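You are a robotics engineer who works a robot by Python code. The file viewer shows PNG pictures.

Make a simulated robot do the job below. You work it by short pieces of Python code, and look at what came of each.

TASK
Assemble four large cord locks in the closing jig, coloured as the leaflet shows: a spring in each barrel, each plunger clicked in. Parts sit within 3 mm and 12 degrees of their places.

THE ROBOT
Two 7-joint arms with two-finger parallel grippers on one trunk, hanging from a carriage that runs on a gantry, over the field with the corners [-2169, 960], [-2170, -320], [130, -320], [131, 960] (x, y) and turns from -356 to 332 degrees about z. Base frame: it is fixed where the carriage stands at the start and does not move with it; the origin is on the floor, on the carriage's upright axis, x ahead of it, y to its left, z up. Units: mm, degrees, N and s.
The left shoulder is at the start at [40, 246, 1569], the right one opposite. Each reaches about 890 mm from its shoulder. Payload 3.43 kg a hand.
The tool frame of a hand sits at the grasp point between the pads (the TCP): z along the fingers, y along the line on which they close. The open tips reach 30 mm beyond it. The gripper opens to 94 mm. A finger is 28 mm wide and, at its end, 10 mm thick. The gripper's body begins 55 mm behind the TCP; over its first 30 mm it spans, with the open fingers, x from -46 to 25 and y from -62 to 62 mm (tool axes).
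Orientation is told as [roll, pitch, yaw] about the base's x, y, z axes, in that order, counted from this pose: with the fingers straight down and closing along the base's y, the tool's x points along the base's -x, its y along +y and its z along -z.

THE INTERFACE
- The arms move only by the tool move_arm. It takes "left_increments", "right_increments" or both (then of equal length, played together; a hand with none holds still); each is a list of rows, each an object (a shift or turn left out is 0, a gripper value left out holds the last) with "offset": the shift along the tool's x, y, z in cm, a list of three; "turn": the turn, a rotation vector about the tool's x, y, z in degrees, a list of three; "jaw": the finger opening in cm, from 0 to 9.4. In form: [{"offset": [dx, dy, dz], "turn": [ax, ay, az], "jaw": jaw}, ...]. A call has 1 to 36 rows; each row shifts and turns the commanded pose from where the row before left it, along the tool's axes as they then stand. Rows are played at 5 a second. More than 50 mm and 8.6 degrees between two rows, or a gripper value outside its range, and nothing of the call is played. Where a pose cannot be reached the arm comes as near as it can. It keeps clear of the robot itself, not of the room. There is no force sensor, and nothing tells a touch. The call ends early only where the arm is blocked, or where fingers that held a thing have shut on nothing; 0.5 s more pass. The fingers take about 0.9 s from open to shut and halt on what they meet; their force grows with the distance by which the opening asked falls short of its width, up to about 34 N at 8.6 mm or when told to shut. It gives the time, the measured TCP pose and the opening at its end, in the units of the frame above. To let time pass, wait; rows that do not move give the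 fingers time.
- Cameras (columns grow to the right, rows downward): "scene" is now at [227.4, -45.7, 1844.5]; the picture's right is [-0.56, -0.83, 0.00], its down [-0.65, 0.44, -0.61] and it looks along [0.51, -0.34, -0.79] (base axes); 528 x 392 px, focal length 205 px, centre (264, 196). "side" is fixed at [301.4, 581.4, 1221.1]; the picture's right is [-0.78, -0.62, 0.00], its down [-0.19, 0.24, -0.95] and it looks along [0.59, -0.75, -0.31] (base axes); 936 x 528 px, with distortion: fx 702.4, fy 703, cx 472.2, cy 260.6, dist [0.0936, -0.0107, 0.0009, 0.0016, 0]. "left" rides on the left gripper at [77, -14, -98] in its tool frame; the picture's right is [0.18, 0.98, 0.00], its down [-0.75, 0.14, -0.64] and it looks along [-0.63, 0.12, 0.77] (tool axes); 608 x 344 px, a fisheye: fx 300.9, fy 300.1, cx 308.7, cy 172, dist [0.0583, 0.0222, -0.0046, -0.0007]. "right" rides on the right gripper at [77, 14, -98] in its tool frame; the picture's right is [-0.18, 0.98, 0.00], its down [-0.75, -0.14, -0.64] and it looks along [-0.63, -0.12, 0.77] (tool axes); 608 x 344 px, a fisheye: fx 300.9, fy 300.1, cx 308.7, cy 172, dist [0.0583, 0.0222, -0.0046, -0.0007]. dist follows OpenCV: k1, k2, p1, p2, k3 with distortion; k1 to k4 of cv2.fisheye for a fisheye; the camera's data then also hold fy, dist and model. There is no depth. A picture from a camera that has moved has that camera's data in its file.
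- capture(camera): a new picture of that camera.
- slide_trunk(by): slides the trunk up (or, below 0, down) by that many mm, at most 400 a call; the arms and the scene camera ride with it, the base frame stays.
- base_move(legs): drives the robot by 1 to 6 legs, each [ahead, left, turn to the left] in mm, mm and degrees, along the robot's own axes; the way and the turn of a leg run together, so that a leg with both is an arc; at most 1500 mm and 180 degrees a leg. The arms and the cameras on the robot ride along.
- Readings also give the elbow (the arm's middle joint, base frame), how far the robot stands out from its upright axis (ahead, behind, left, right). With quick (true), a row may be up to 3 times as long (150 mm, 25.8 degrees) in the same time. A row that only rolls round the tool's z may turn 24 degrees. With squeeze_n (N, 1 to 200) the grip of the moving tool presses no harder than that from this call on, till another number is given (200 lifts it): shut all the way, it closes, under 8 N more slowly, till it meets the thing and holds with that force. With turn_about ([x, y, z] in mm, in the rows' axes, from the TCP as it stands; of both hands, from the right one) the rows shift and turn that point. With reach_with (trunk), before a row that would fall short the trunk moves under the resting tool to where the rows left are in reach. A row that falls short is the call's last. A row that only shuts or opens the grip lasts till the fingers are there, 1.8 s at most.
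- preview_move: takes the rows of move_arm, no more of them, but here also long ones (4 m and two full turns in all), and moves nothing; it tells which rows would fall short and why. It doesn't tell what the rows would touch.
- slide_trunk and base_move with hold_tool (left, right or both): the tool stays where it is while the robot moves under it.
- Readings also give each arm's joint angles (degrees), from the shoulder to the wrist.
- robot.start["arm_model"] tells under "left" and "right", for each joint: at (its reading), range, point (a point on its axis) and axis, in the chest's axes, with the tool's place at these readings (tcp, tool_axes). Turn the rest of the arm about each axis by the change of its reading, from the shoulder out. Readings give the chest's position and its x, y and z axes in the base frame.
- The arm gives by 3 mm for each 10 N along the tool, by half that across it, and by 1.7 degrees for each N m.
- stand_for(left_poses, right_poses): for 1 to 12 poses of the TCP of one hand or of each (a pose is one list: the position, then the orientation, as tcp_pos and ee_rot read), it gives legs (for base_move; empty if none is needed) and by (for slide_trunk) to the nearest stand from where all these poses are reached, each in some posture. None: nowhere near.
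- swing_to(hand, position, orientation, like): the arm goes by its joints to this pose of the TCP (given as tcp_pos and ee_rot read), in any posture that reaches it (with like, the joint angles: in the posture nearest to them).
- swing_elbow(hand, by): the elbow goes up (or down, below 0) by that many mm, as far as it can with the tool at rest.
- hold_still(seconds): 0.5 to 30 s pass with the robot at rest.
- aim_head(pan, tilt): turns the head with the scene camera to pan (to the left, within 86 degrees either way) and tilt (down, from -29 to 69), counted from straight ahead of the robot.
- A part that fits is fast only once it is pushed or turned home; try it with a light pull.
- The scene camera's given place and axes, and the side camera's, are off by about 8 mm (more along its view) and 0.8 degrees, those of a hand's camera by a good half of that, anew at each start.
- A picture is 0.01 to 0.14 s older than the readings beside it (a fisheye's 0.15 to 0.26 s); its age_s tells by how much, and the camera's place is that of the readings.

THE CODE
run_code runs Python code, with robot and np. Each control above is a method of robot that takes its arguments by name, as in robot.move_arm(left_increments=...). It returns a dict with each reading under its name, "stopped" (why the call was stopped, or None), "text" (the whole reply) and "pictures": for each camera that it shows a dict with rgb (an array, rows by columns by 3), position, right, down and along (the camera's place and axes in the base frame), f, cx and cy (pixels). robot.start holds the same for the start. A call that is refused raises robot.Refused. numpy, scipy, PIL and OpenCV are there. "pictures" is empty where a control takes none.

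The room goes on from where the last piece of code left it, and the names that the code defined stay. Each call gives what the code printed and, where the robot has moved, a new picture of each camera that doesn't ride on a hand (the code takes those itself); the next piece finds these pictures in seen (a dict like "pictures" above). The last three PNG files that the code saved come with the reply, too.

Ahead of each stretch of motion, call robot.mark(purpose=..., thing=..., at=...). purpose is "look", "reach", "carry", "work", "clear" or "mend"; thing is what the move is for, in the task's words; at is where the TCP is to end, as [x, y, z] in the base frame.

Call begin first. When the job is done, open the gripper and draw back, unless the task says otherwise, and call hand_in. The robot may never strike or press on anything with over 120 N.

Request:
begin()

```text
The code runs in /workdir/runs/start0.
t: 0.0
left_tcp_pos: [525.8, 122.5, 1125.9]
left_ee_rot: [0.0, 0.0, 0.0]
left_gripper_width: 93.9
left_joint angles: [19.0, -4.6, -13.8, 84.2, 1.1, -103.7, 13.5]
left_elbow: [178.3, 211.8, 1258.8]
right_tcp_pos: [496.3, -309.9, 1081.3]
right_ee_rot: [0.1, 0.0, 0.0]
right_gripper_width: 93.8
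right_joint angles: [11.6, 1.5, 8.0, 88.1, -1.0, -99.7, -7.1]
right_elbow: [135.2, -257.0, 1238.9]
trunk travel left (down, up): [-722.0, 59.0]
robot x, y, heading: [-0.9, -0.4, 0.2]
stands out: [572.0, 94.0, 308.0, 371.0]
chest position: [-0.1, -0.3, 1568.4]
chest axes: [[1.0, 0.0, 0.0], [0.0, 1.0, 0.0], [0.0, 0.0, 1.0]]
head pan, tilt: [-34.1, 52.1]
at 0 s; pictures: scene, side
```

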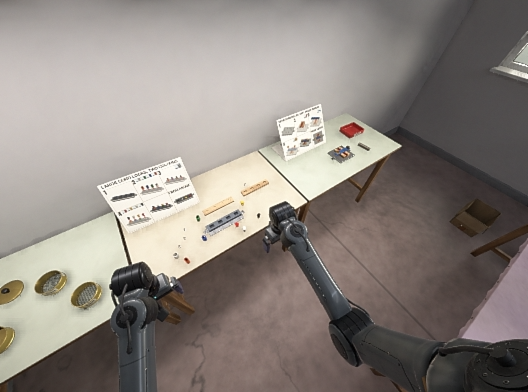

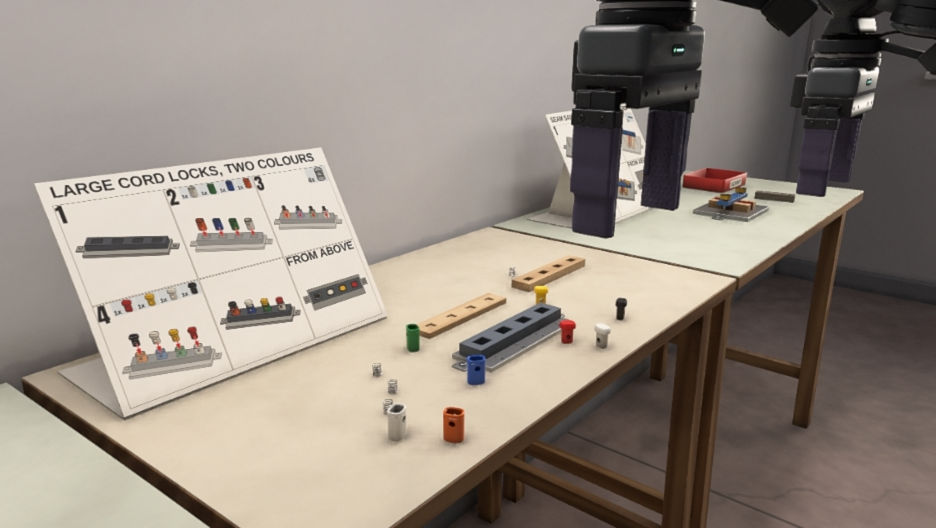

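```python
from PIL import Image
import cv2, json
print(robot.start.keys())
print(robot.start['arm_model'])
P={}
for c in ['scene','side','left','right']:
    r=robot.capture(camera=c)
    P[c]=r['pictures'][c]
    print(c,{k:v for k,v in P[c].items() if k!='rgb'})
def save(img,name,box=None,s=1):
    im=Image.fromarray(img)
    if box: im=im.crop(box)
    im=im.resize((int(im.width*s),int(im.height*s)),Image.BICUBIC)
    im.save(name)
save(P['side']['rgb'],'a.png',(20,130,400,430),4)
save(P['left']['rgb'],'b.png',None,2)
save(P['right']['rgb'],'c.png',None,2)
```

```text
dict_keys(['stopped', 'text', 't', 'left_tcp_pos', 'left_ee_rot', 'left_gripper_width', 'left_joint angles', 'left_elbow', 'right_tcp_pos', 'right_ee_rot', 'right_gripper_width', 'right_joint angles', 'right_elbow', 'trunk travel left (down, up)', 'robot x, y, heading', 'stands out', 'chest position', 'chest axes', 'head pan, tilt', 'pictures', 'arm_model'])
{'left': {'at': [19.0, -4.58, -13.81, 84.23, 1.06, -103.75, 13.51], 'range': [[-66.0, 170.0], [-23.0, 147.0], [-147.0, 147.0], [2.0, 144.0], [-84.0, 84.0], [-115.0, 115.0], [-172.0, 172.0]], 'point': [[40.0, 173.2, 0.0], [40.0, 246.2, 0.0], [73.0, 238.1, -95.8], [178.5, 211.7, -308.8], [451.8, 140.7, -271.9], [525.6, 122.9, -253.3], [525.6, 122.9, -308.3]], 'axis': [[0.0, -1.0, 0.0], [0.9455, 0.0, 0.3256], [-0.3246, 0.0799, 0.9425], [-0.2509, -0.968, -0.0043], [-0.2312, 0.0556, 0.9713], [-0.2335, -0.9723, 0.0], [-0.0001, 0.0001, 1.0]], 'slides': [False, False, False, False, False, False, False], 'tcp': [525.6, 122.9, -443.3], 'tool_axes': [[-1.0, 0.0, -0.0001], [0.0, 1.0, -0.0001], [0.0001, -0.0001, -1.0]]}, 'right': {'at': [11.6, 1.47, 7.98, 88.05, -1.05, -99.74, -7.07], 'range': [[-66.0, 170.0], [-23.0, 147.0], [-147.0, 147.0], [2.0, 144.0], [-84.0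, 84.0], [-115.0, 115.0], [-172.0, 172.0]], 'point': [[40.0, -173.2, 0.0], [40.0, -246.2, 0.0], [60.4, -248.8, -99.5], [138.4, -259.2, -325.4], [419.8, -299.3, -308.4], [496.3, -308.8, -295.1], [496.3, -308.8, -350.1]], 'axis': [[0.0, -1.0, 0.0], [-0.9796, 0.0, -0.201], [0.201, -0.0256, -0.9793], [-0.1411, -0.99, -0.0031], [0.1679, -0.0208, -0.9856], [-0.1232, -0.9924, 0.0], [0.0, 0.0, -1.0]], 'slides': [False, False, False, False, False, False, False], 'tcp': [496.3, -308.8, -485.1], 'tool_axes': [[-1.0, 0.0001, 0.0], [0.0001, 1.0, 0.0], [0.0, 0.0, -1.0]]}}
scene {'position': array([ 227.4,  -45.7, 1844.5]), 'right': array([-0.561 , -0.8278,  0.    ]), 'down': array([-0.6535,  0.4428, -0.6139]), 'along': array([ 0.5082, -0.3444, -0.7894]), 'f': 204.6, 'cx': 264.0, 'cy': 196.0, 'age_s': 0.051}
side {'position': array([ 301.4,  581.4, 1221.1]), 'right': array([-0.7833, -0.6216,  0.    ]), 'down': array([-0.1917,  0.2415, -0.9513]), 'along': array([ 0.5913, -0.7452, -0.3083]), 'f': 702.4, 'cx': 472.2, 'cy': 260.6, 'fy': 703.0, 'dist': array([ 0.0936, -0.0107,  0.0009,  0.0016,  0.    ]), 'model': 'radial', 'age_s': 0.042}
left {'position': array([ 448.9,  108.8, 1222.5]), 'right': array([-1.833e-01,  9.831e-01, -7.000e-04]), 'down': array([0.7538, 0.141 , 0.6418]), 'along': array([ 0.631 ,  0.1171, -0.767 ]), 'f': 300.9, 'cx': 308.7, 'cy': 172.0, 'fy': 300.1, 'dist': array([ 0.0583,  0.0222, -0.0046, -0.0007]), 'model': 'fisheye', 'age_s': 0.224}
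right {'position': array([ 419.2, -293.6, 1181.1]), 'right': array([ 0.184 ,  0.9829, -0.002 ]), 'down': array([ 0.7536, -0.1398,  0.6423]), 'along': array([ 0.6311, -0.1197, -0.7664]), 'f': 300.9, 'cx': 308.7, 'cy': 172.0, 'fy': 300.1, 'dist': array([ 0.0583,  0.0222, -0.0046, -0.0007]), 'model': 'fisheye', 'age_s': 0.196}
at 0 s; pictures: a.png, b.png, c.png
```

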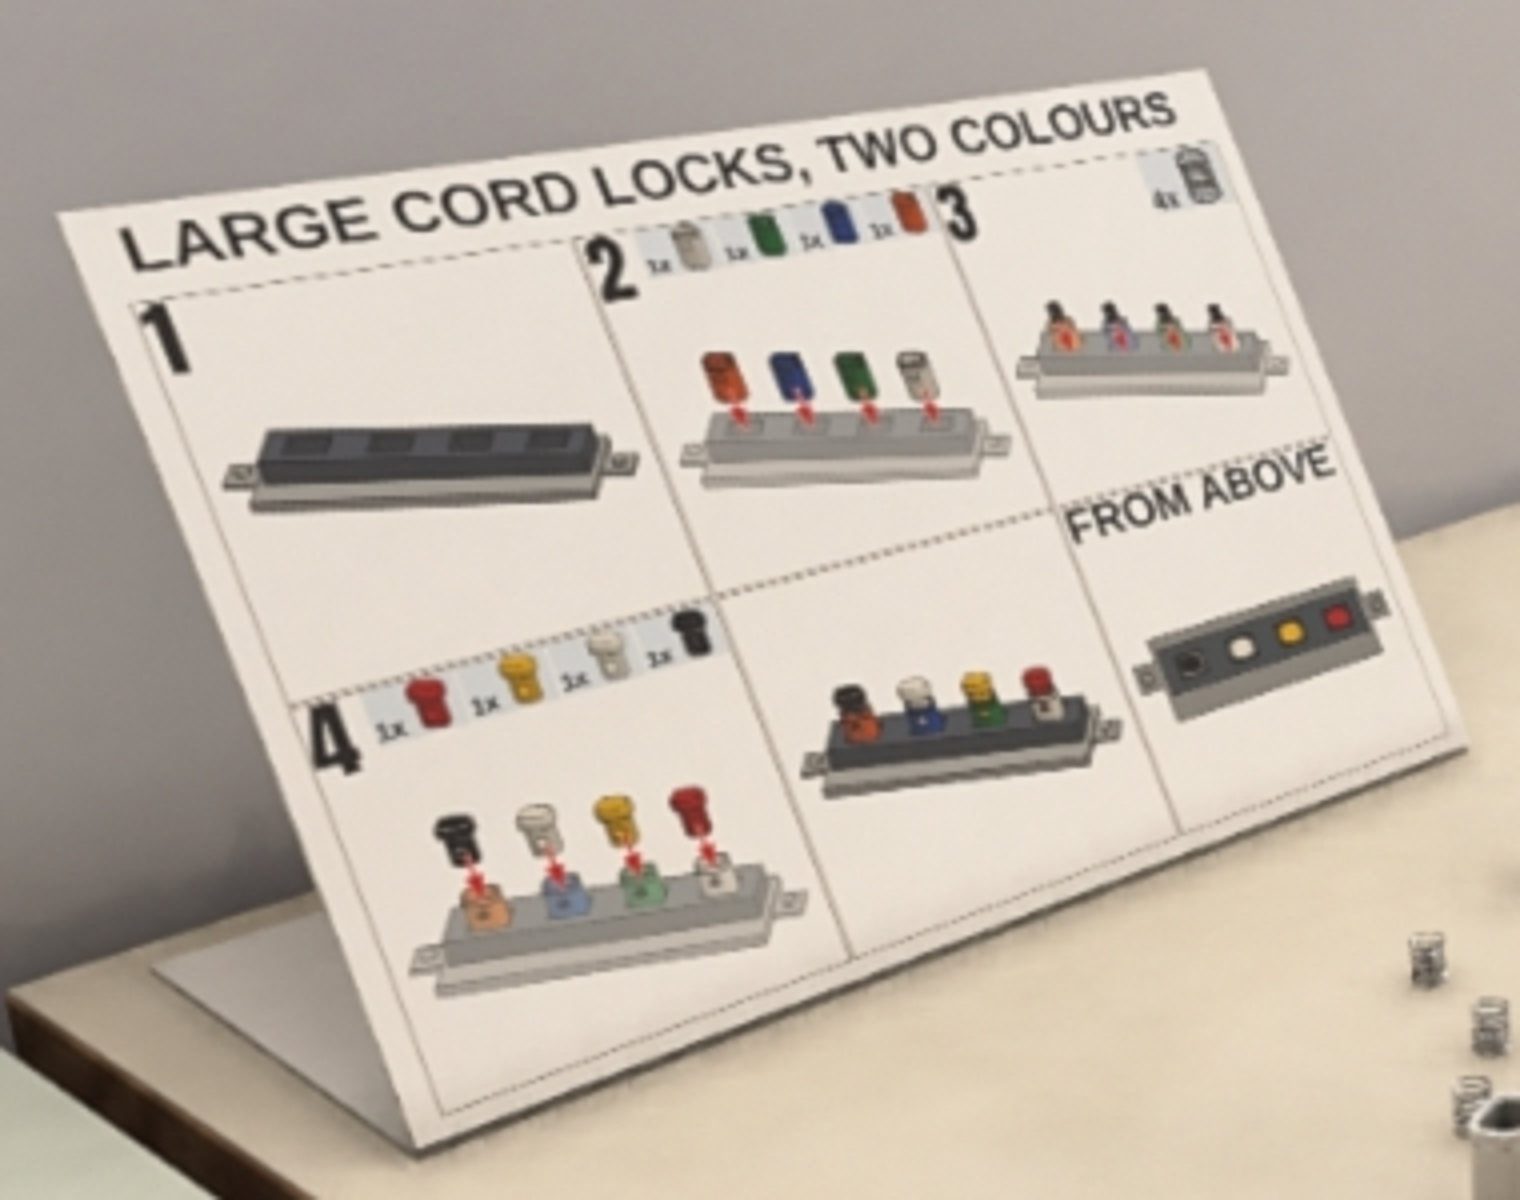

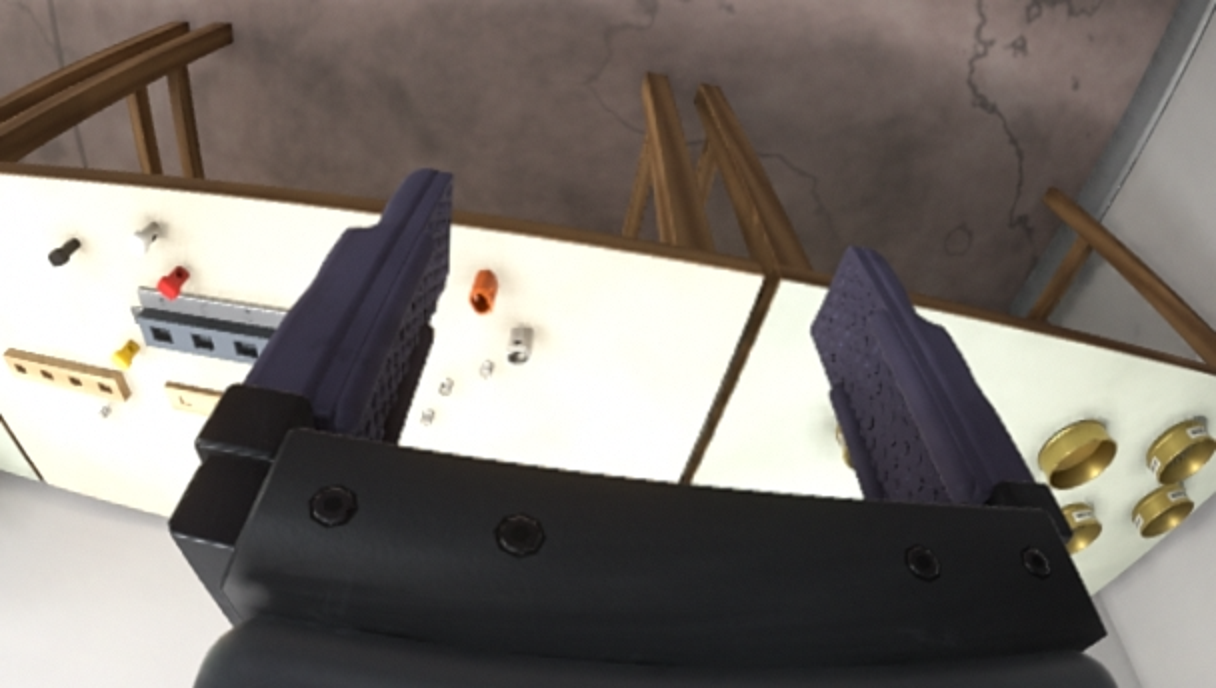

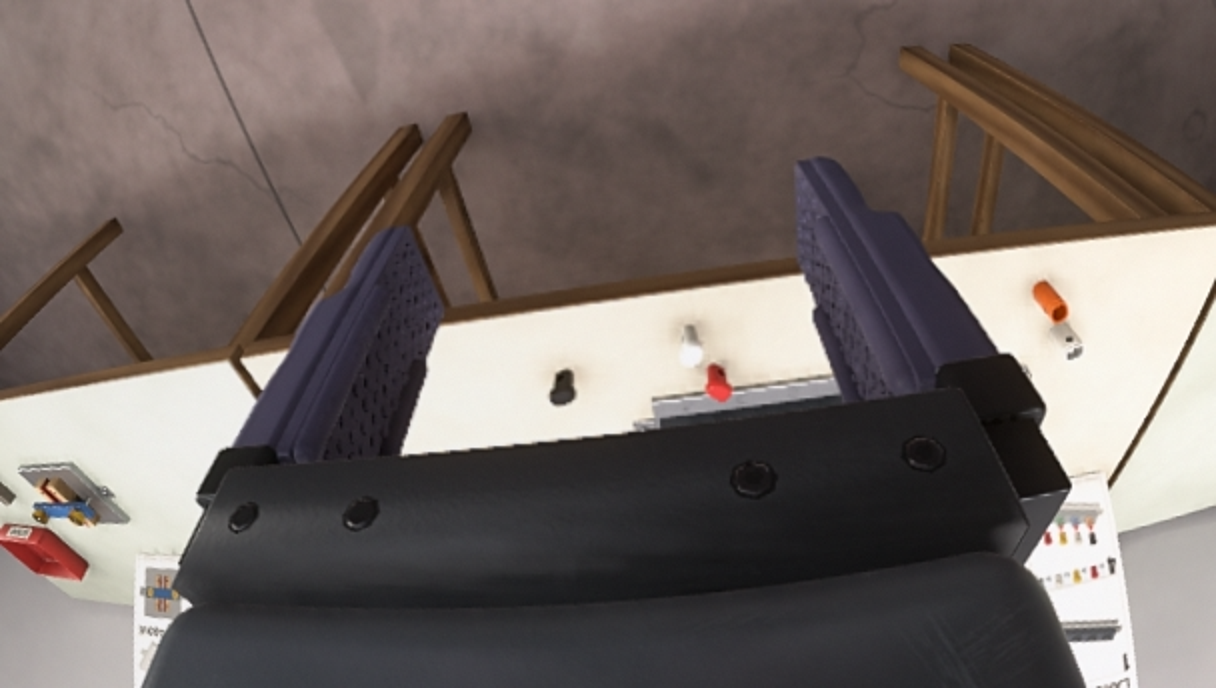

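```python
def avg(c,n=8):
    ims=[robot.capture(camera=c)['pictures'][c] for i in range(n)]
    p=dict(ims[-1]); p['rgb']=np.mean([i['rgb'].astype(float) for i in ims],0).round().astype(np.uint8)
    return p
for c in P: P[c]=avg(c)
save(P['side']['rgb'],'a.png',(350,240,650,460),5)
save(P['scene']['rgb'],'b.png',(90,140,320,290),7)
save(P['side']['rgb'],'c.png',(200,230,390,360),8)
```

```text
at 0 s; pictures: a.png, b.png, c.png
```

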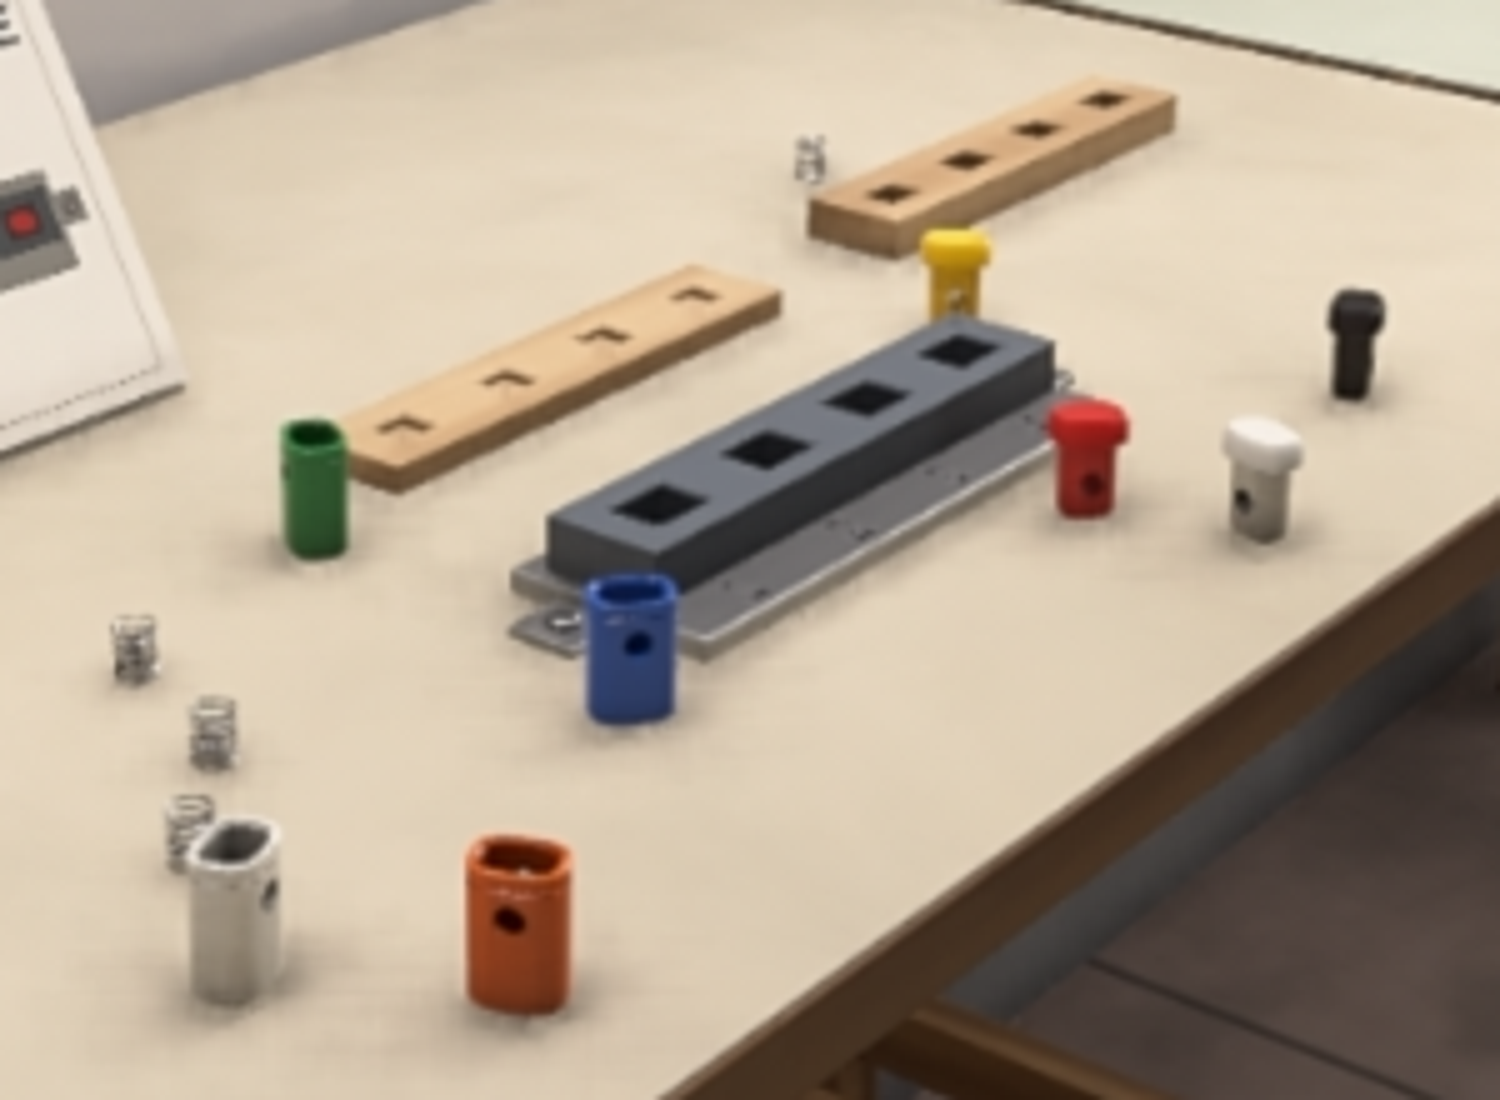

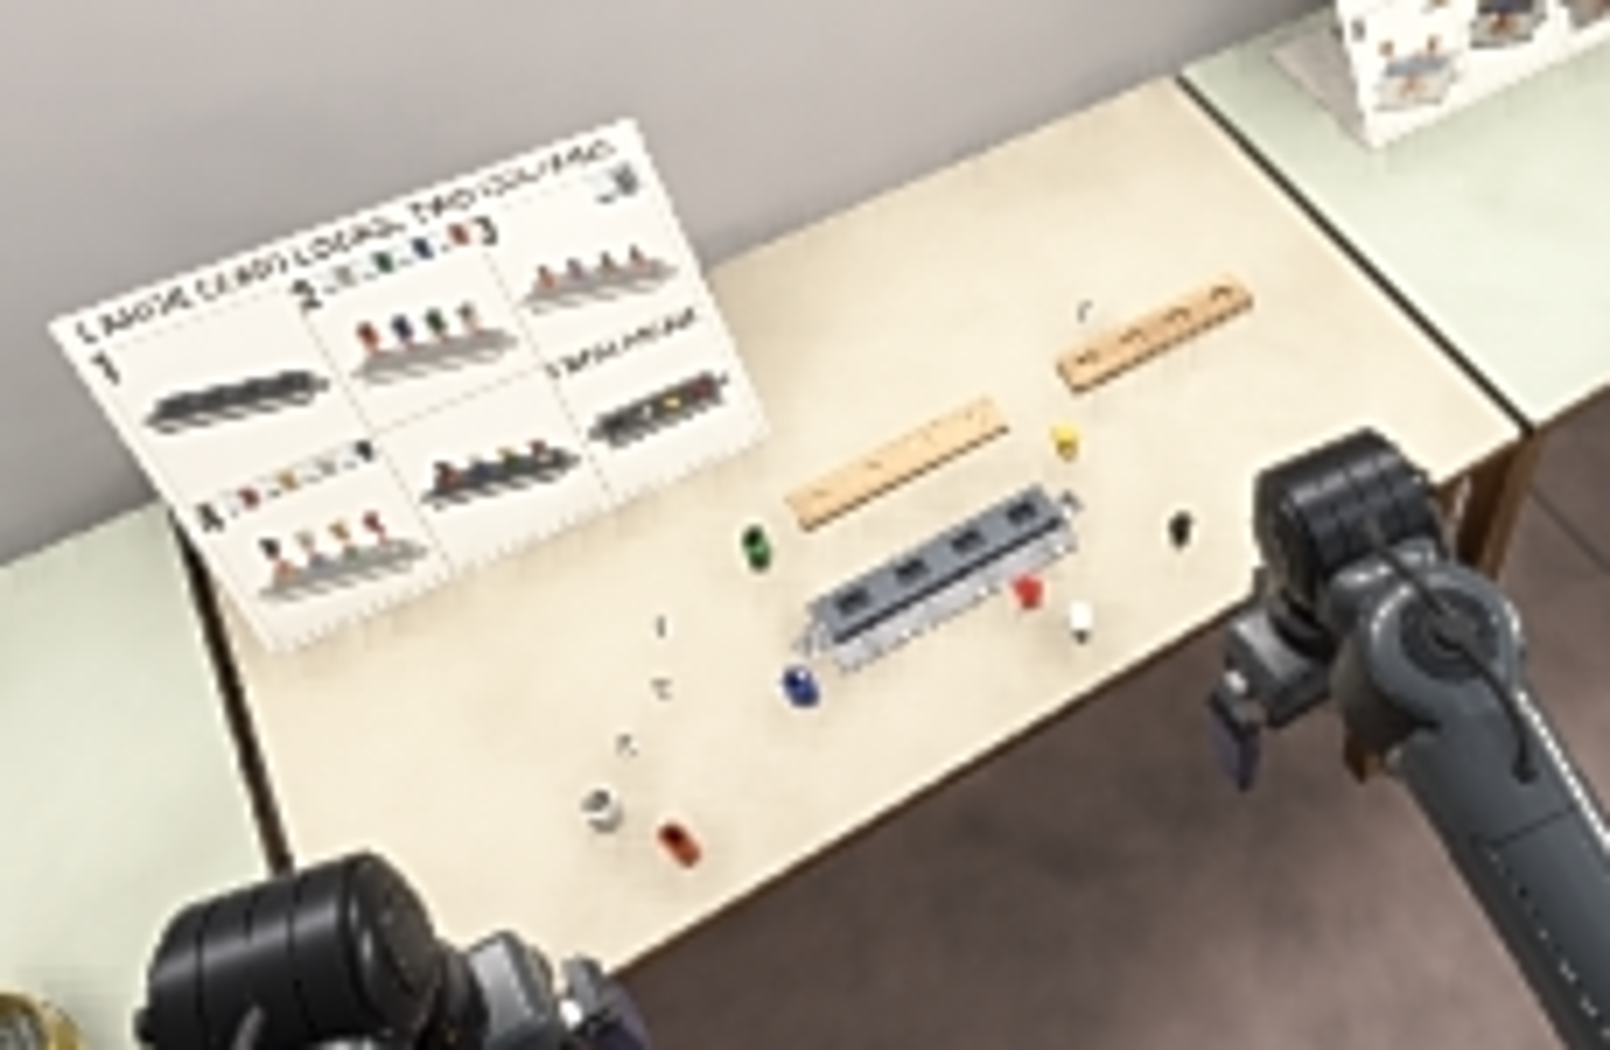

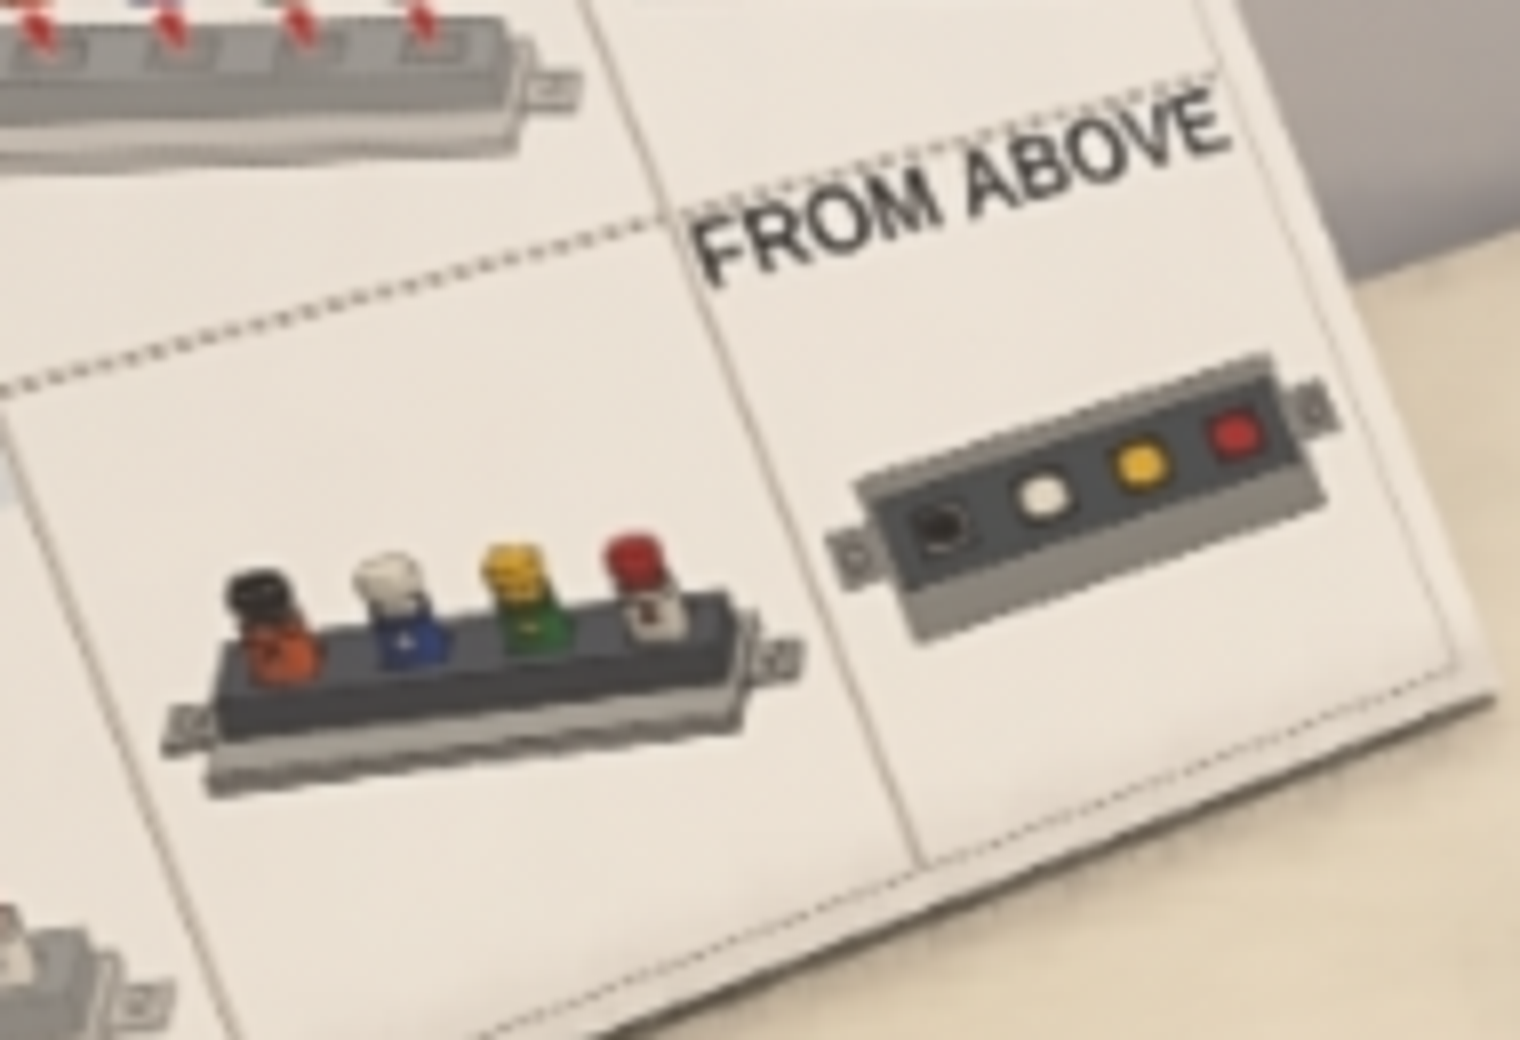

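```python
from scipy.spatial.transform import Rotation as Rot
from scipy.optimize import least_squares
def Rc(p): 
    R=np.array([p['right'],p['down'],p['along']],float).T
    U,S,Vt=np.linalg.svd(R); return U@Vt
def projc(p,Xc):
    Xc=np.atleast_2d(Xc)
    fx=p['f'];fy=p.get('fy',fx); m=p.get('model')
    if m=='fisheye':
        k=p['dist']; r=np.hypot(Xc[:,0],Xc[:,1])+1e-12; th=np.arctan2(r,Xc[:,2])
        td=th*(1+k[0]*th**2+k[1]*th**4+k[2]*th**6+k[3]*th**8)
        x=Xc[:,0]/r*td;y=Xc[:,1]/r*td
    else:
        x=Xc[:,0]/Xc[:,2];y=Xc[:,1]/Xc[:,2]
        if m=='radial':
            k1,k2,p1,p2,k3=p['dist'];r2=x*x+y*y;g=1+k1*r2+k2*r2**2+k3*r2**3
            x,y=x*g+2*p1*x*y+p2*(r2+2*x*x), y*g+p1*(r2+2*y*y)+2*p2*x*y
    return np.stack([fx*x+p['cx'],fy*y+p['cy']],1)
def proj(p,X):
    return projc(p,(np.atleast_2d(X)-p['position'])@Rc(p))
def rayc(p,u,v):
    fx=p['f'];fy=p.get('fy',fx); m=p.get('model')
    x=(u-p['cx'])/fx;y=(v-p['cy'])/fy
    if m=='fisheye':
        k=p['dist'];td=np.hypot(x,y)+1e-12;th=td
        for i in range(30): th=td/(1+k[0]*th**2+k[1]*th**4+k[2]*th**6+k[3]*th**8)
        d=np.array([x/td*np.sin(th),y/td*np.sin(th),np.cos(th)])
    elif m=='radial':
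        K=np.array([[fx,0,p['cx']],[0,fy,p['cy']],[0,0,1]])
        q=cv2.undistortPoints(np.array([[[u,v]]],float),K,np.array(p['dist']))[0,0]; d=np.array([q[0],q[1],1])
    else: d=np.array([x,y,1])
    return d/np.linalg.norm(d)
def ray(p,u,v): return Rc(p)@rayc(p,u,v)
def onz(p,u,v,z):
    d=ray(p,u,v); return p['position']+d*(z-p['position'][2])/d[2]
def tri(obs):
    A=np.zeros((3,3));b=np.zeros(3)
    for p,u,v in obs:
        d=ray(p,u,v);M=np.eye(3)-np.outer(d,d);A+=M;b+=M@p['position']
    X=np.linalg.solve(A,b)
    return X,[ (proj(p,X)[0]-[u,v]).round(1) for p,u,v in obs]
np.set_printoptions(precision=2,suppress=True,linewidth=160)
P0={k:dict(v) for k,v in P.items()}
save(P['left']['rgb'],'a.png',(0,90,300,230),5)
save(P['right']['rgb'],'b.png',(260,120,560,240),5)
```

```text
at 0 s; pictures: a.png, b.png
```

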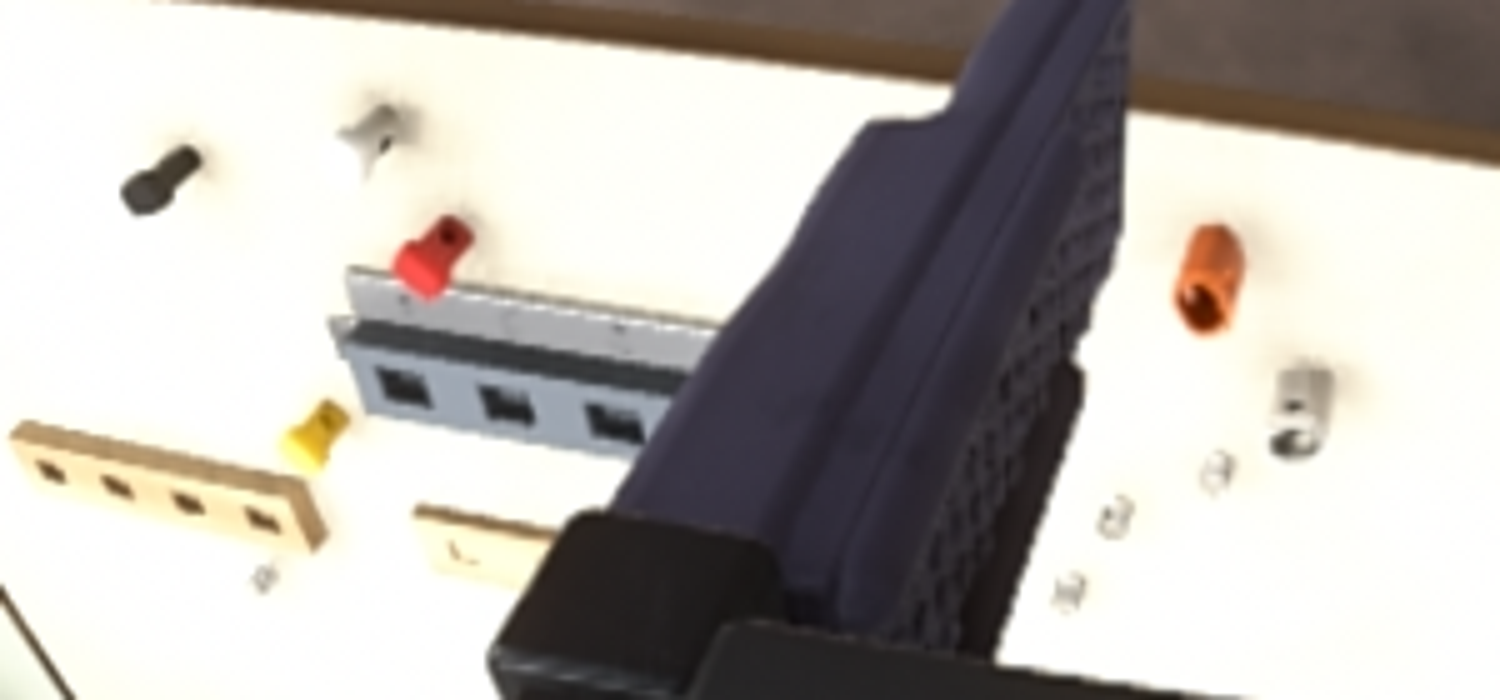

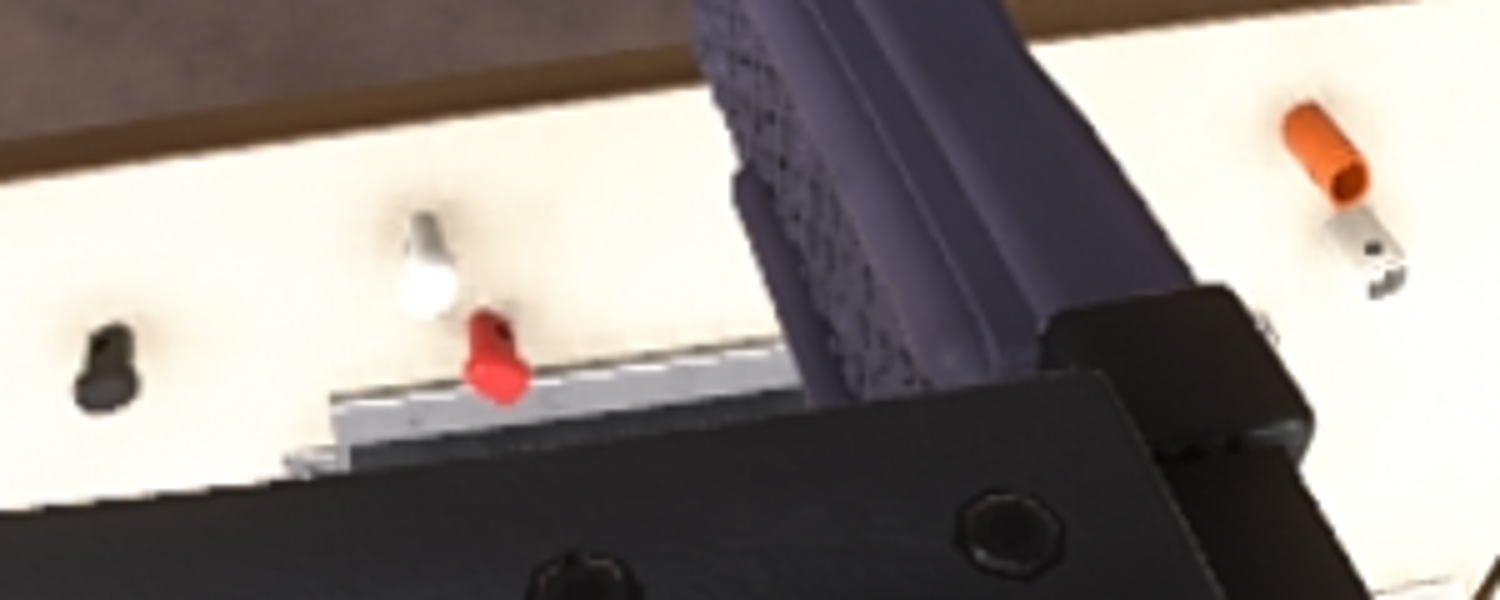

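```python
sd=lambda U,V:('side',350+U/5,240+V/5)
sc=lambda U,V:('scene',90+U/7,140+V/7)
lf=lambda U,V:('left',U/5,90+V/5)
rt=lambda U,V:('right',260+U/5,120+V/5)
O={
'orange_top':[sd(520,856),sc(673,838),lf(1203,308),rt(1349,183)],
'white_top':[sd(236,843),sc(600,803),lf(1295,442),rt(1386,279)],
'blue_top':[sd(631,590),sc(797,680)],
'green_top':[sd(314,433),sc(755,538)],
'black_top':[sd(1357,300),sc(1184,521),lf(141,196),rt(105,394)],
'pwhite_top':[sd(1263,432),sc(1080,611),lf(345,162),rt(428,295)],
'red_top':[sd(1088,412),sc(1028,586),lf(416,276),rt(499,383)],
'yellow_top':[sd(956,238),sc(1066,433),lf(300,455)],
'h1':[sd(659,505),sc(853,601)],
'h2':[sd(767,450),sc(912,570),lf(617,424)],
'h3':[sd(866,399),sc(968,541),lf(507,405)],
'h4':[sd(959,351),sc(1023,513),lf(403,387)],
's1':[sd(190,835),sc(626,744),lf(1218,472)],
's2':[sd(213,735),sc(663,688),lf(1115,517)],
's3':[sd(135,650),sc(662,626),lf(1069,592)],
's4':[sd(811,160),sc(1085,310),lf(264,578)],
'w1':[sd(891,193),sc(1086,359),lf(262,519)],
'w2':[sd(966,160),sc(1133,338),lf(188,502)],
'w3':[sd(1036,129),sc(1178,316),lf(118,486)],
'w4':[sd(1104,99),sc(1223,294),lf(52,470)],
'plateFR':[sc(1079,543),lf(347,270),rt(331,402)],
'plateFL':[sd(704,641),sc(845,670)],
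'orange_bot':[sd(519,995),lf(1218,245),rt(1303,122)],
}
for k,o in O.items():
    print(k,*tri([(P0[c],u,v) for c,u,v in o]))
def adj(p,d):
    q=dict(p);R=Rc(p)@Rot.from_rotvec(np.radians(d[3:6])).as_matrix()
    q['position']=p['position']+Rc(p)@d[:3];q['right'],q['down'],q['along']=R.T;return q
cams=['side','scene','left','right'];keys=list(O)
X0=np.array([tri([(P0[c],u,v) for c,u,v in O[k]])[0] for k in keys])
def res(x):
    r=[];Q={}
    for i,c in enumerate(cams):
        d=x[6*i:6*i+6];Q[c]=adj(P0[c],d);s=1 if i<2 else .55
        r+=list(d/(s*np.array([4,4,7,.46,.46,.46])))
    X=x[24:].reshape(-1,3)
    for k,Xk in zip(keys,X):
        for c,u,v in O[k]: r+=list((proj(Q[c],Xk)[0]-[u,v])/0.4)
    return np.array(r)
s=least_squares(res,np.r_[np.zeros(24),X0.ravel()])
print(s.cost,s.x[:24].reshape(4,6))
for k,X in zip(keys,s.x[24:].reshape(-1,3)): print(k,X)
Q0={c:adj(P0[c],s.x[6*i:6*i+6]) for i,c in enumerate(cams)}
E0=dict(zip(keys,s.x[24:].reshape(-1,3)))
```

```text
orange_top [760.68  51.53 816.05] [array([-8.9,  0.6]), array([ 3.8, -0.2]), array([1.2, 0.4]), array([5. , 1.2])]
white_top [815.51  86.82 815.62] [array([-9.3,  0.7]), array([3.9, 0. ]), array([0.8, 0.3]), array([4.5, 1.8])]
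blue_top [818.29 -62.86 827.96] [array([-7.4, -4.7]), array([1.6, 1.4])]
green_top [955.78 -88.49 827.63] [array([-7.7, -5.1]), array([1.8, 1.4])]
black_top [ 781.58 -404.31  810.2 ] [array([-3.3, -1.9]), array([2.5, 0.7]), array([1.6, 0.4]), array([4.1, 1.8])]
pwhite_top [ 754.85 -287.55  809.7 ] [array([-5.2, -1.7]), array([3. , 0.8]), array([1.3, 1.5]), array([4.4, 1.1])]
red_top [ 800.92 -265.96  810.75] [array([-4.8, -1.6]), array([3. , 0.3]), array([1.8, 0.1]), array([4.9, 1.5])]
yellow_top [ 909.46 -359.86  819.64] [array([-4.4, -4.4]), array([1.9, 1.3]), array([2.2, 1.2])]
h1 [ 863.04 -130.19  816.23] [array([-7.9, -5.1]), array([1.7, 1.5])]
h2 [ 862.53 -185.63  814.38] [array([-5.7, -5. ]), array([2.2, 1.4]), array([2.2, 1.4])]
h3 [ 862.22 -237.1   813.88] [array([-5.2, -5. ]), array([2.1, 1.4]), array([2.4, 1.3])]
h4 [ 861.77 -288.83  813.46] [array([-4.7, -4.9]), array([1.9, 1.3]), array([2.5, 1.1])]
s1 [853.76  61.82 801.31] [array([-7.6, -5.6]), array([3. , 1.3]), array([2.8, 2.2])]
s2 [885.01  21.51 800.88] [array([-6.7, -5.5]), array([2.7, 1.1]), array([3. , 1.5])]
s3 [935.71   1.02 801.11] [array([-7.2, -5.6]), array([3. , 1.3]), array([2.8, 1.9])]
s4 [1040.27 -458.08  794.71] [array([-4.8, -4.6]), array([2. , 1.5]), array([2. , 1.1])]
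w1 [ 980.38 -424.25  803.89] [array([-4.8, -4.9]), array([2.1, 1.5]), array([2.4, 1.4])]
w2 [ 979.44 -473.84  803.21] [array([-4.3, -4.6]), array([1.9, 1.4]), array([2.3, 1.1])]
w3 [ 979.78 -524.14  802.27] [array([-4. , -4.5]), array([1.8, 1.3]), array([2.2, 1. ])]
w4 [ 980.47 -575.92  800.86] [array([-3.9, -4.2]), array([1.7, 1.3]), array([2. , 0.9])]
plateFR [ 833.33 -329.5   779.39] [array([2.6, 0.1]), array([3.1, 1.5]), array([4.3, 2.4])]
plateFL [821.83 -98.57 798.6 ] [array([-7.4, -4.7]), array([1.6, 1.4])]
orange_bot [757.69  44.48 778.34] [array([-2.3,  0.7]), array([-1.9, -1.3]), array([1.1, 0.3])]
20.956614798197748 [[ -2.98   1.9  -10.88   0.25  -0.2    0.14]
 [  1.72   0.77   5.77  -0.1    0.88  -0.21]
 [ -2.27   0.09   2.32   0.13   0.13   0.  ]
 [  0.99   0.11  -5.03  -0.14   0.22   0.06]]
orange_top [759.12  48.33 815.48]
white_top [813.62  84.14 815.42]
blue_top [825.24 -76.92 814.74]
green_top [ 964.41 -102.31  814.73]
black_top [ 783.22 -409.89  806.68]
pwhite_top [ 754.12 -291.2   807.53]
red_top [ 801.57 -270.41  808.36]
yellow_top [ 917.24 -374.73  808.62]
h1 [ 869.2  -145.47  802.9 ]
h2 [ 868.74 -197.23  802.79]
h3 [ 869.39 -250.54  801.75]
h4 [ 869.83 -304.03  800.98]
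s1 [860.34  53.89 787.96]
s2 [893.67  12.46 787.12]
s3 [943.99  -8.27 787.74]
s4 [1049.37 -474.44  783.15]
w1 [ 989.46 -441.62  791.48]
w2 [ 988.91 -491.91  791.19]
w3 [ 989.54 -543.3   790.32]
w4 [ 989.75 -595.06  789.59]
plateFR [ 828.22 -333.6   780.17]
plateFL [ 828.57 -113.6   784.57]
orange_bot [758.73  48.56 779.78]
at 0 s; pictures: none, as the robot has not moved
```

```python
import inspect
print([m for m in dir(robot) if not m.startswith('_')])
def sf(**k):
    try:
        r=robot.stand_for(**k); print(r['text'])
    except Exception as e: print('ERR',e)
jig=[[869,-145,840,0,0,-90],[869,-304,840,0,0,-90],[869,-145,900,0,0,-90]]
bar=[[759,48,830,0,0,-60],[814,84,830,0,0,-60],[964,-102,830,0,0,-60],[944,-8,815,0,0,-90]]
plu=[[783,-410,830,0,0,-90],[754,-291,830,0,0,-90],[917,-375,830,0,0,-90]]
s4=[[1049,-474,815,0,0,-90]]
sf(right_poses=jig); sf(left_poses=jig); sf(left_poses=jig,right_poses=jig)
sf(right_poses=jig+bar+plu); sf(left_poses=jig+bar+plu); sf(right_poses=jig+bar+plu+s4); sf(right_poses=s4); sf(left_poses=s4); sf(right_poses=jig+plu+s4)
sf(left_poses=jig+bar)
```

```text
['Refused', 'start']
legs: [[130.5, -75.0, 0.0], [0.0, 0.0, 60.0]]
by: -400.0
legs: [[130.5, -150.0, 0.0], [0.0, 0.0, -60.0]]
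by: -500.0
legs: None
by: None
legs: [[130.5, -75.0, 0.0], [0.0, 0.0, 60.0]]
by: -500.0
legs: [[130.5, -150.0, 0.0], [0.0, 0.0, -60.0]]
by: -500.0
legs: None
by: None
legs: None
by: None
legs: None
by: None
legs: None
by: None
legs: [[130.5, -150.0, 0.0], [0.0, 0.0, -60.0]]
by: -500.0
at 0 s; pictures: scene, side
```

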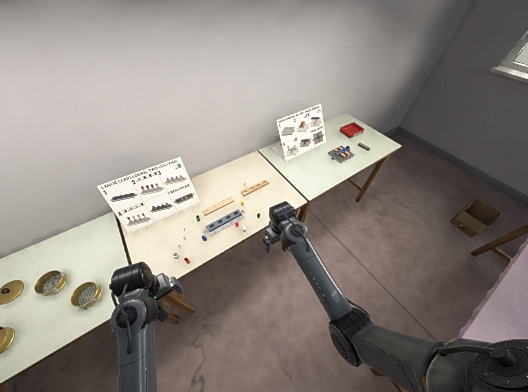

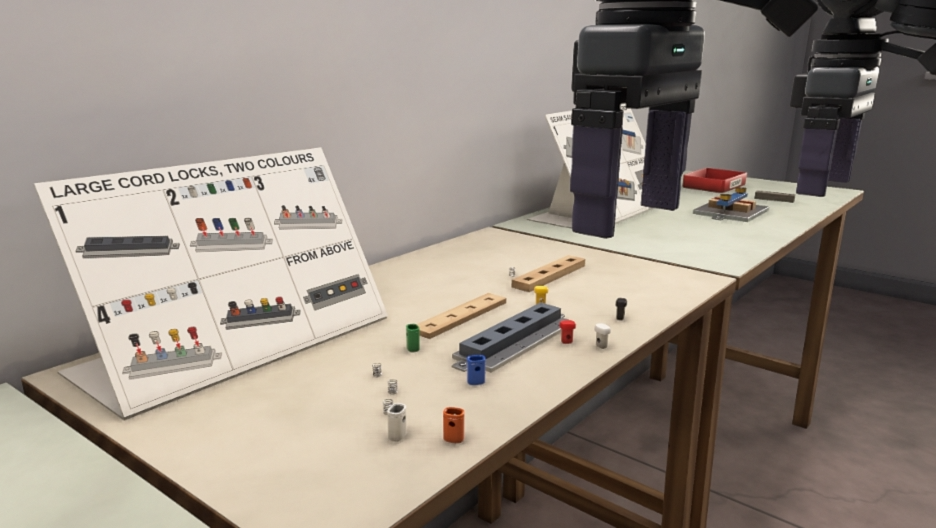

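```python
AM=robot.start['arm_model']
R0=np.diag([-1.,1,-1])
def Rof(rpy): return Rot.from_euler('xyz',rpy,degrees=True).as_matrix()@R0
def rpyof(R): return Rot.from_matrix(R@R0.T).as_euler('xyz',degrees=True)
def Rz(a): return Rot.from_euler('z',a,degrees=True).as_matrix()
def fk(h,q,full=False):
    m=AM[h];R=np.eye(3);t=np.zeros(3);pts=[]
    for i in range(7):
        a=np.array(m['axis'][i]);a=a/np.linalg.norm(a);p=np.array(m['point'][i])
        pts.append(R@p+t)
        Ri=Rot.from_rotvec(a*np.radians(q[i]-m['at'][i])).as_matrix()
        t=R@(p-Ri@p)+t;R=R@Ri
    X=R@np.array(m['tcp'])+t;Rt=R@np.array(m['tool_axes']).T
    return (X,Rt,np.array(pts)) if full else (X,Rt)
def ik(h,X,R,stand,q0=None):
    bx,by,th,z=stand;Xc=Rz(-th)@(np.array(X)-[bx,by,z]);Rc_=Rz(-th)@R
    m=AM[h];rg=np.array(m['range']);q0=np.array(m['at'] if q0 is None else q0,float)
    def f(q):
        a,b=fk(h,q);return np.r_[a-Xc,300*Rot.from_matrix(b@Rc_.T).as_rotvec(),0.005*(q-q0)]
    s=least_squares(f,np.clip(q0,rg[:,0]+3.1,rg[:,1]-3.1),bounds=(rg[:,0]+3,rg[:,1]-3),max_nfev=60)
    pts=fk(h,s.x,True)[2]@Rz(th).T+[bx,by,z]
    return s.x,np.linalg.norm(s.fun[:6]),pts[3]
pp=np.array(AM['right']['point']);print(np.linalg.norm(np.diff(pp,axis=0),axis=1),np.linalg.norm(pp[3]-pp[1]))
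for stand in [(130,-315,70,1170),(130,-315,70,1100),(130,-315,70,1050),(130,-250,70,1150)]:
    print(stand)
    for nm,X,rpy in [('s4',[1049,-474,817],[0,0,0]),('s4t',[1049,-474,817],[0,-10,0]),('s4t',[1049,-474,817],[0,-20,0]),('s3',[944,-8,817],[0,0,0]),('green',[964,-102,830],[0,0,0]),('white',[814,84,830],[0,0,0]),('jig',[869,-145,840],[0,0,-90]),('jig',[869,-304,840],[0,0,-90]),('pw',[754,-291,830],[0,0,0])]:
        q,e,el=ik('right',X,Rof(rpy),stand,[20,50,-20,60,0,-90,0]);print(nm,q.round(),round(e,1),el.round())
```

```text
[ 73.   101.6  239.21 284.75  78.23  55.  ] 340.2009994106425
(130, -315, 70, 1170)
s4 [ 26.  67.  62.  14.   1. -83. -11.] 0.0 [ 699. -415. 1081.]
s4t [ 15.  51.  74.  44.   4. -87. -14.] 0.0 [ 660. -405.  990.]
s4t [ 12.  43.  78.  58.   1. -83. -14.] 0.0 [ 633. -397.  951.]
s3 [ 54.  31.  20.  31.  12. -92.  21.] 0.0 [ 634. -192. 1029.]
green [  42.   34.   28.   49.   18. -101.    9.] 0.0 [ 635. -243.  985.]
white [  45.   19.    9.   55.   26. -104.   24.] 0.0 [ 567. -167.  967.]
jig [  22.   22.   42.   84.    0. -112.  114.] 21.7 [ 557. -282.  894.]
jig [  10.   20.   62.   95.    0. -112.   97.] 38.2 [ 531. -343.  868.]
pw [   0.    0.   59.  119.   -0. -112.   11.] 53.5 [ 409. -355.  832.]
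(130, -315, 70, 1100)
s4 [ 23.  64.  63.  32.  10. -98. -18.] 0.0 [ 693. -410.  990.]
s4t [ 16.  54.  71.  51.   9. -97. -17.] 0.0 [ 668. -406.  933.]
s4t [ 14.  46.  76.  63.   6. -91. -17.] 0.0 [ 644. -398.  895.]
s3 [  56.   32.   16.   40.   17. -102.   18.] 0.0 [ 638. -192.  966.]
green [  44.   37.   23.   54.   21. -110.    7.] 0.0 [ 647. -245.  932.]
white [  48.   19.   16.   62.    0. -112.   45.] 4.4 [ 573. -161.  909.]
jig [  25.   24.   41.   86.    0. -112.  114.] 64.4 [ 573. -275.  837.]
jig [  12.   22.   61.   98.    0. -112.   97.] 82.0 [ 544. -342.  805.]
pw [   0.    1.   59.  126.   -0. -112.   11.] 98.6 [ 410. -355.  762.]
(130, -315, 70, 1050)
s4 [  25.   66.   60.   35.   12. -104.  -19.] 0.0 [ 697. -411.  953.]
s4t [  17.   57.   69.   54.   10. -102.  -18.] 0.0 [ 676. -409.  899.]
s4t [ 15.  50.  74.  66.   8. -97. -18.] 0.0 [ 656. -401.  862.]
s3 [  58.   34.   13.   43.   19. -108.   17.] 0.0 [ 645. -191.  931.]
green [  49.   38.   28.   53.    0. -112.   24.] 13.0 [ 656. -238.  905.]
white [  54.   20.   14.   57.    0. -112.   45.] 28.6 [ 586. -148.  891.]
jig [  28.   26.   40.   86.    0. -112.  114.] 93.3 [ 587. -269.  801.]
jig [  13.   24.   61.  100.    0. -112.   97.] 112.0 [ 557. -340.  763.]
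pw [   1.    1.   59.  130.   -0. -112.   11.] 130.6 [ 415. -354.  712.]
(130, -250, 70, 1150)
s4 [ 17.  72.  72.  10.  -0. -83. -15.] 7.3 [ 697. -381. 1081.]
s4t [ 10.  57.  82.  39.   4. -87. -20.] 0.0 [ 669. -371.  995.]
s4t [  9.  48.  87.  54.   0. -83. -19.] 0.0 [ 643. -359.  950.]
s3 [  42.   32.   25.   52.   20. -103.   11.] 0.0 [ 626. -167.  960.]
green [  33.   36.   34.   60.   22. -108.    2.] 0.0 [ 633. -216.  943.]
white [  35.   18.   23.   74.    0. -112.   41.] 6.2 [ 554. -141.  906.]
jig [  17.   21.   50.   91.    0. -112.  107.] 43.8 [ 548. -244.  862.]
jig [   8.   21.   69.   97.    0. -112.   89.] 52.0 [ 532. -299.  848.]
pw [  -0.   -1.   69.  123.   -0. -112.    1.] 66.8 [ 402. -296.  811.]
at 0 s; pictures: none, as the robot has not moved
```

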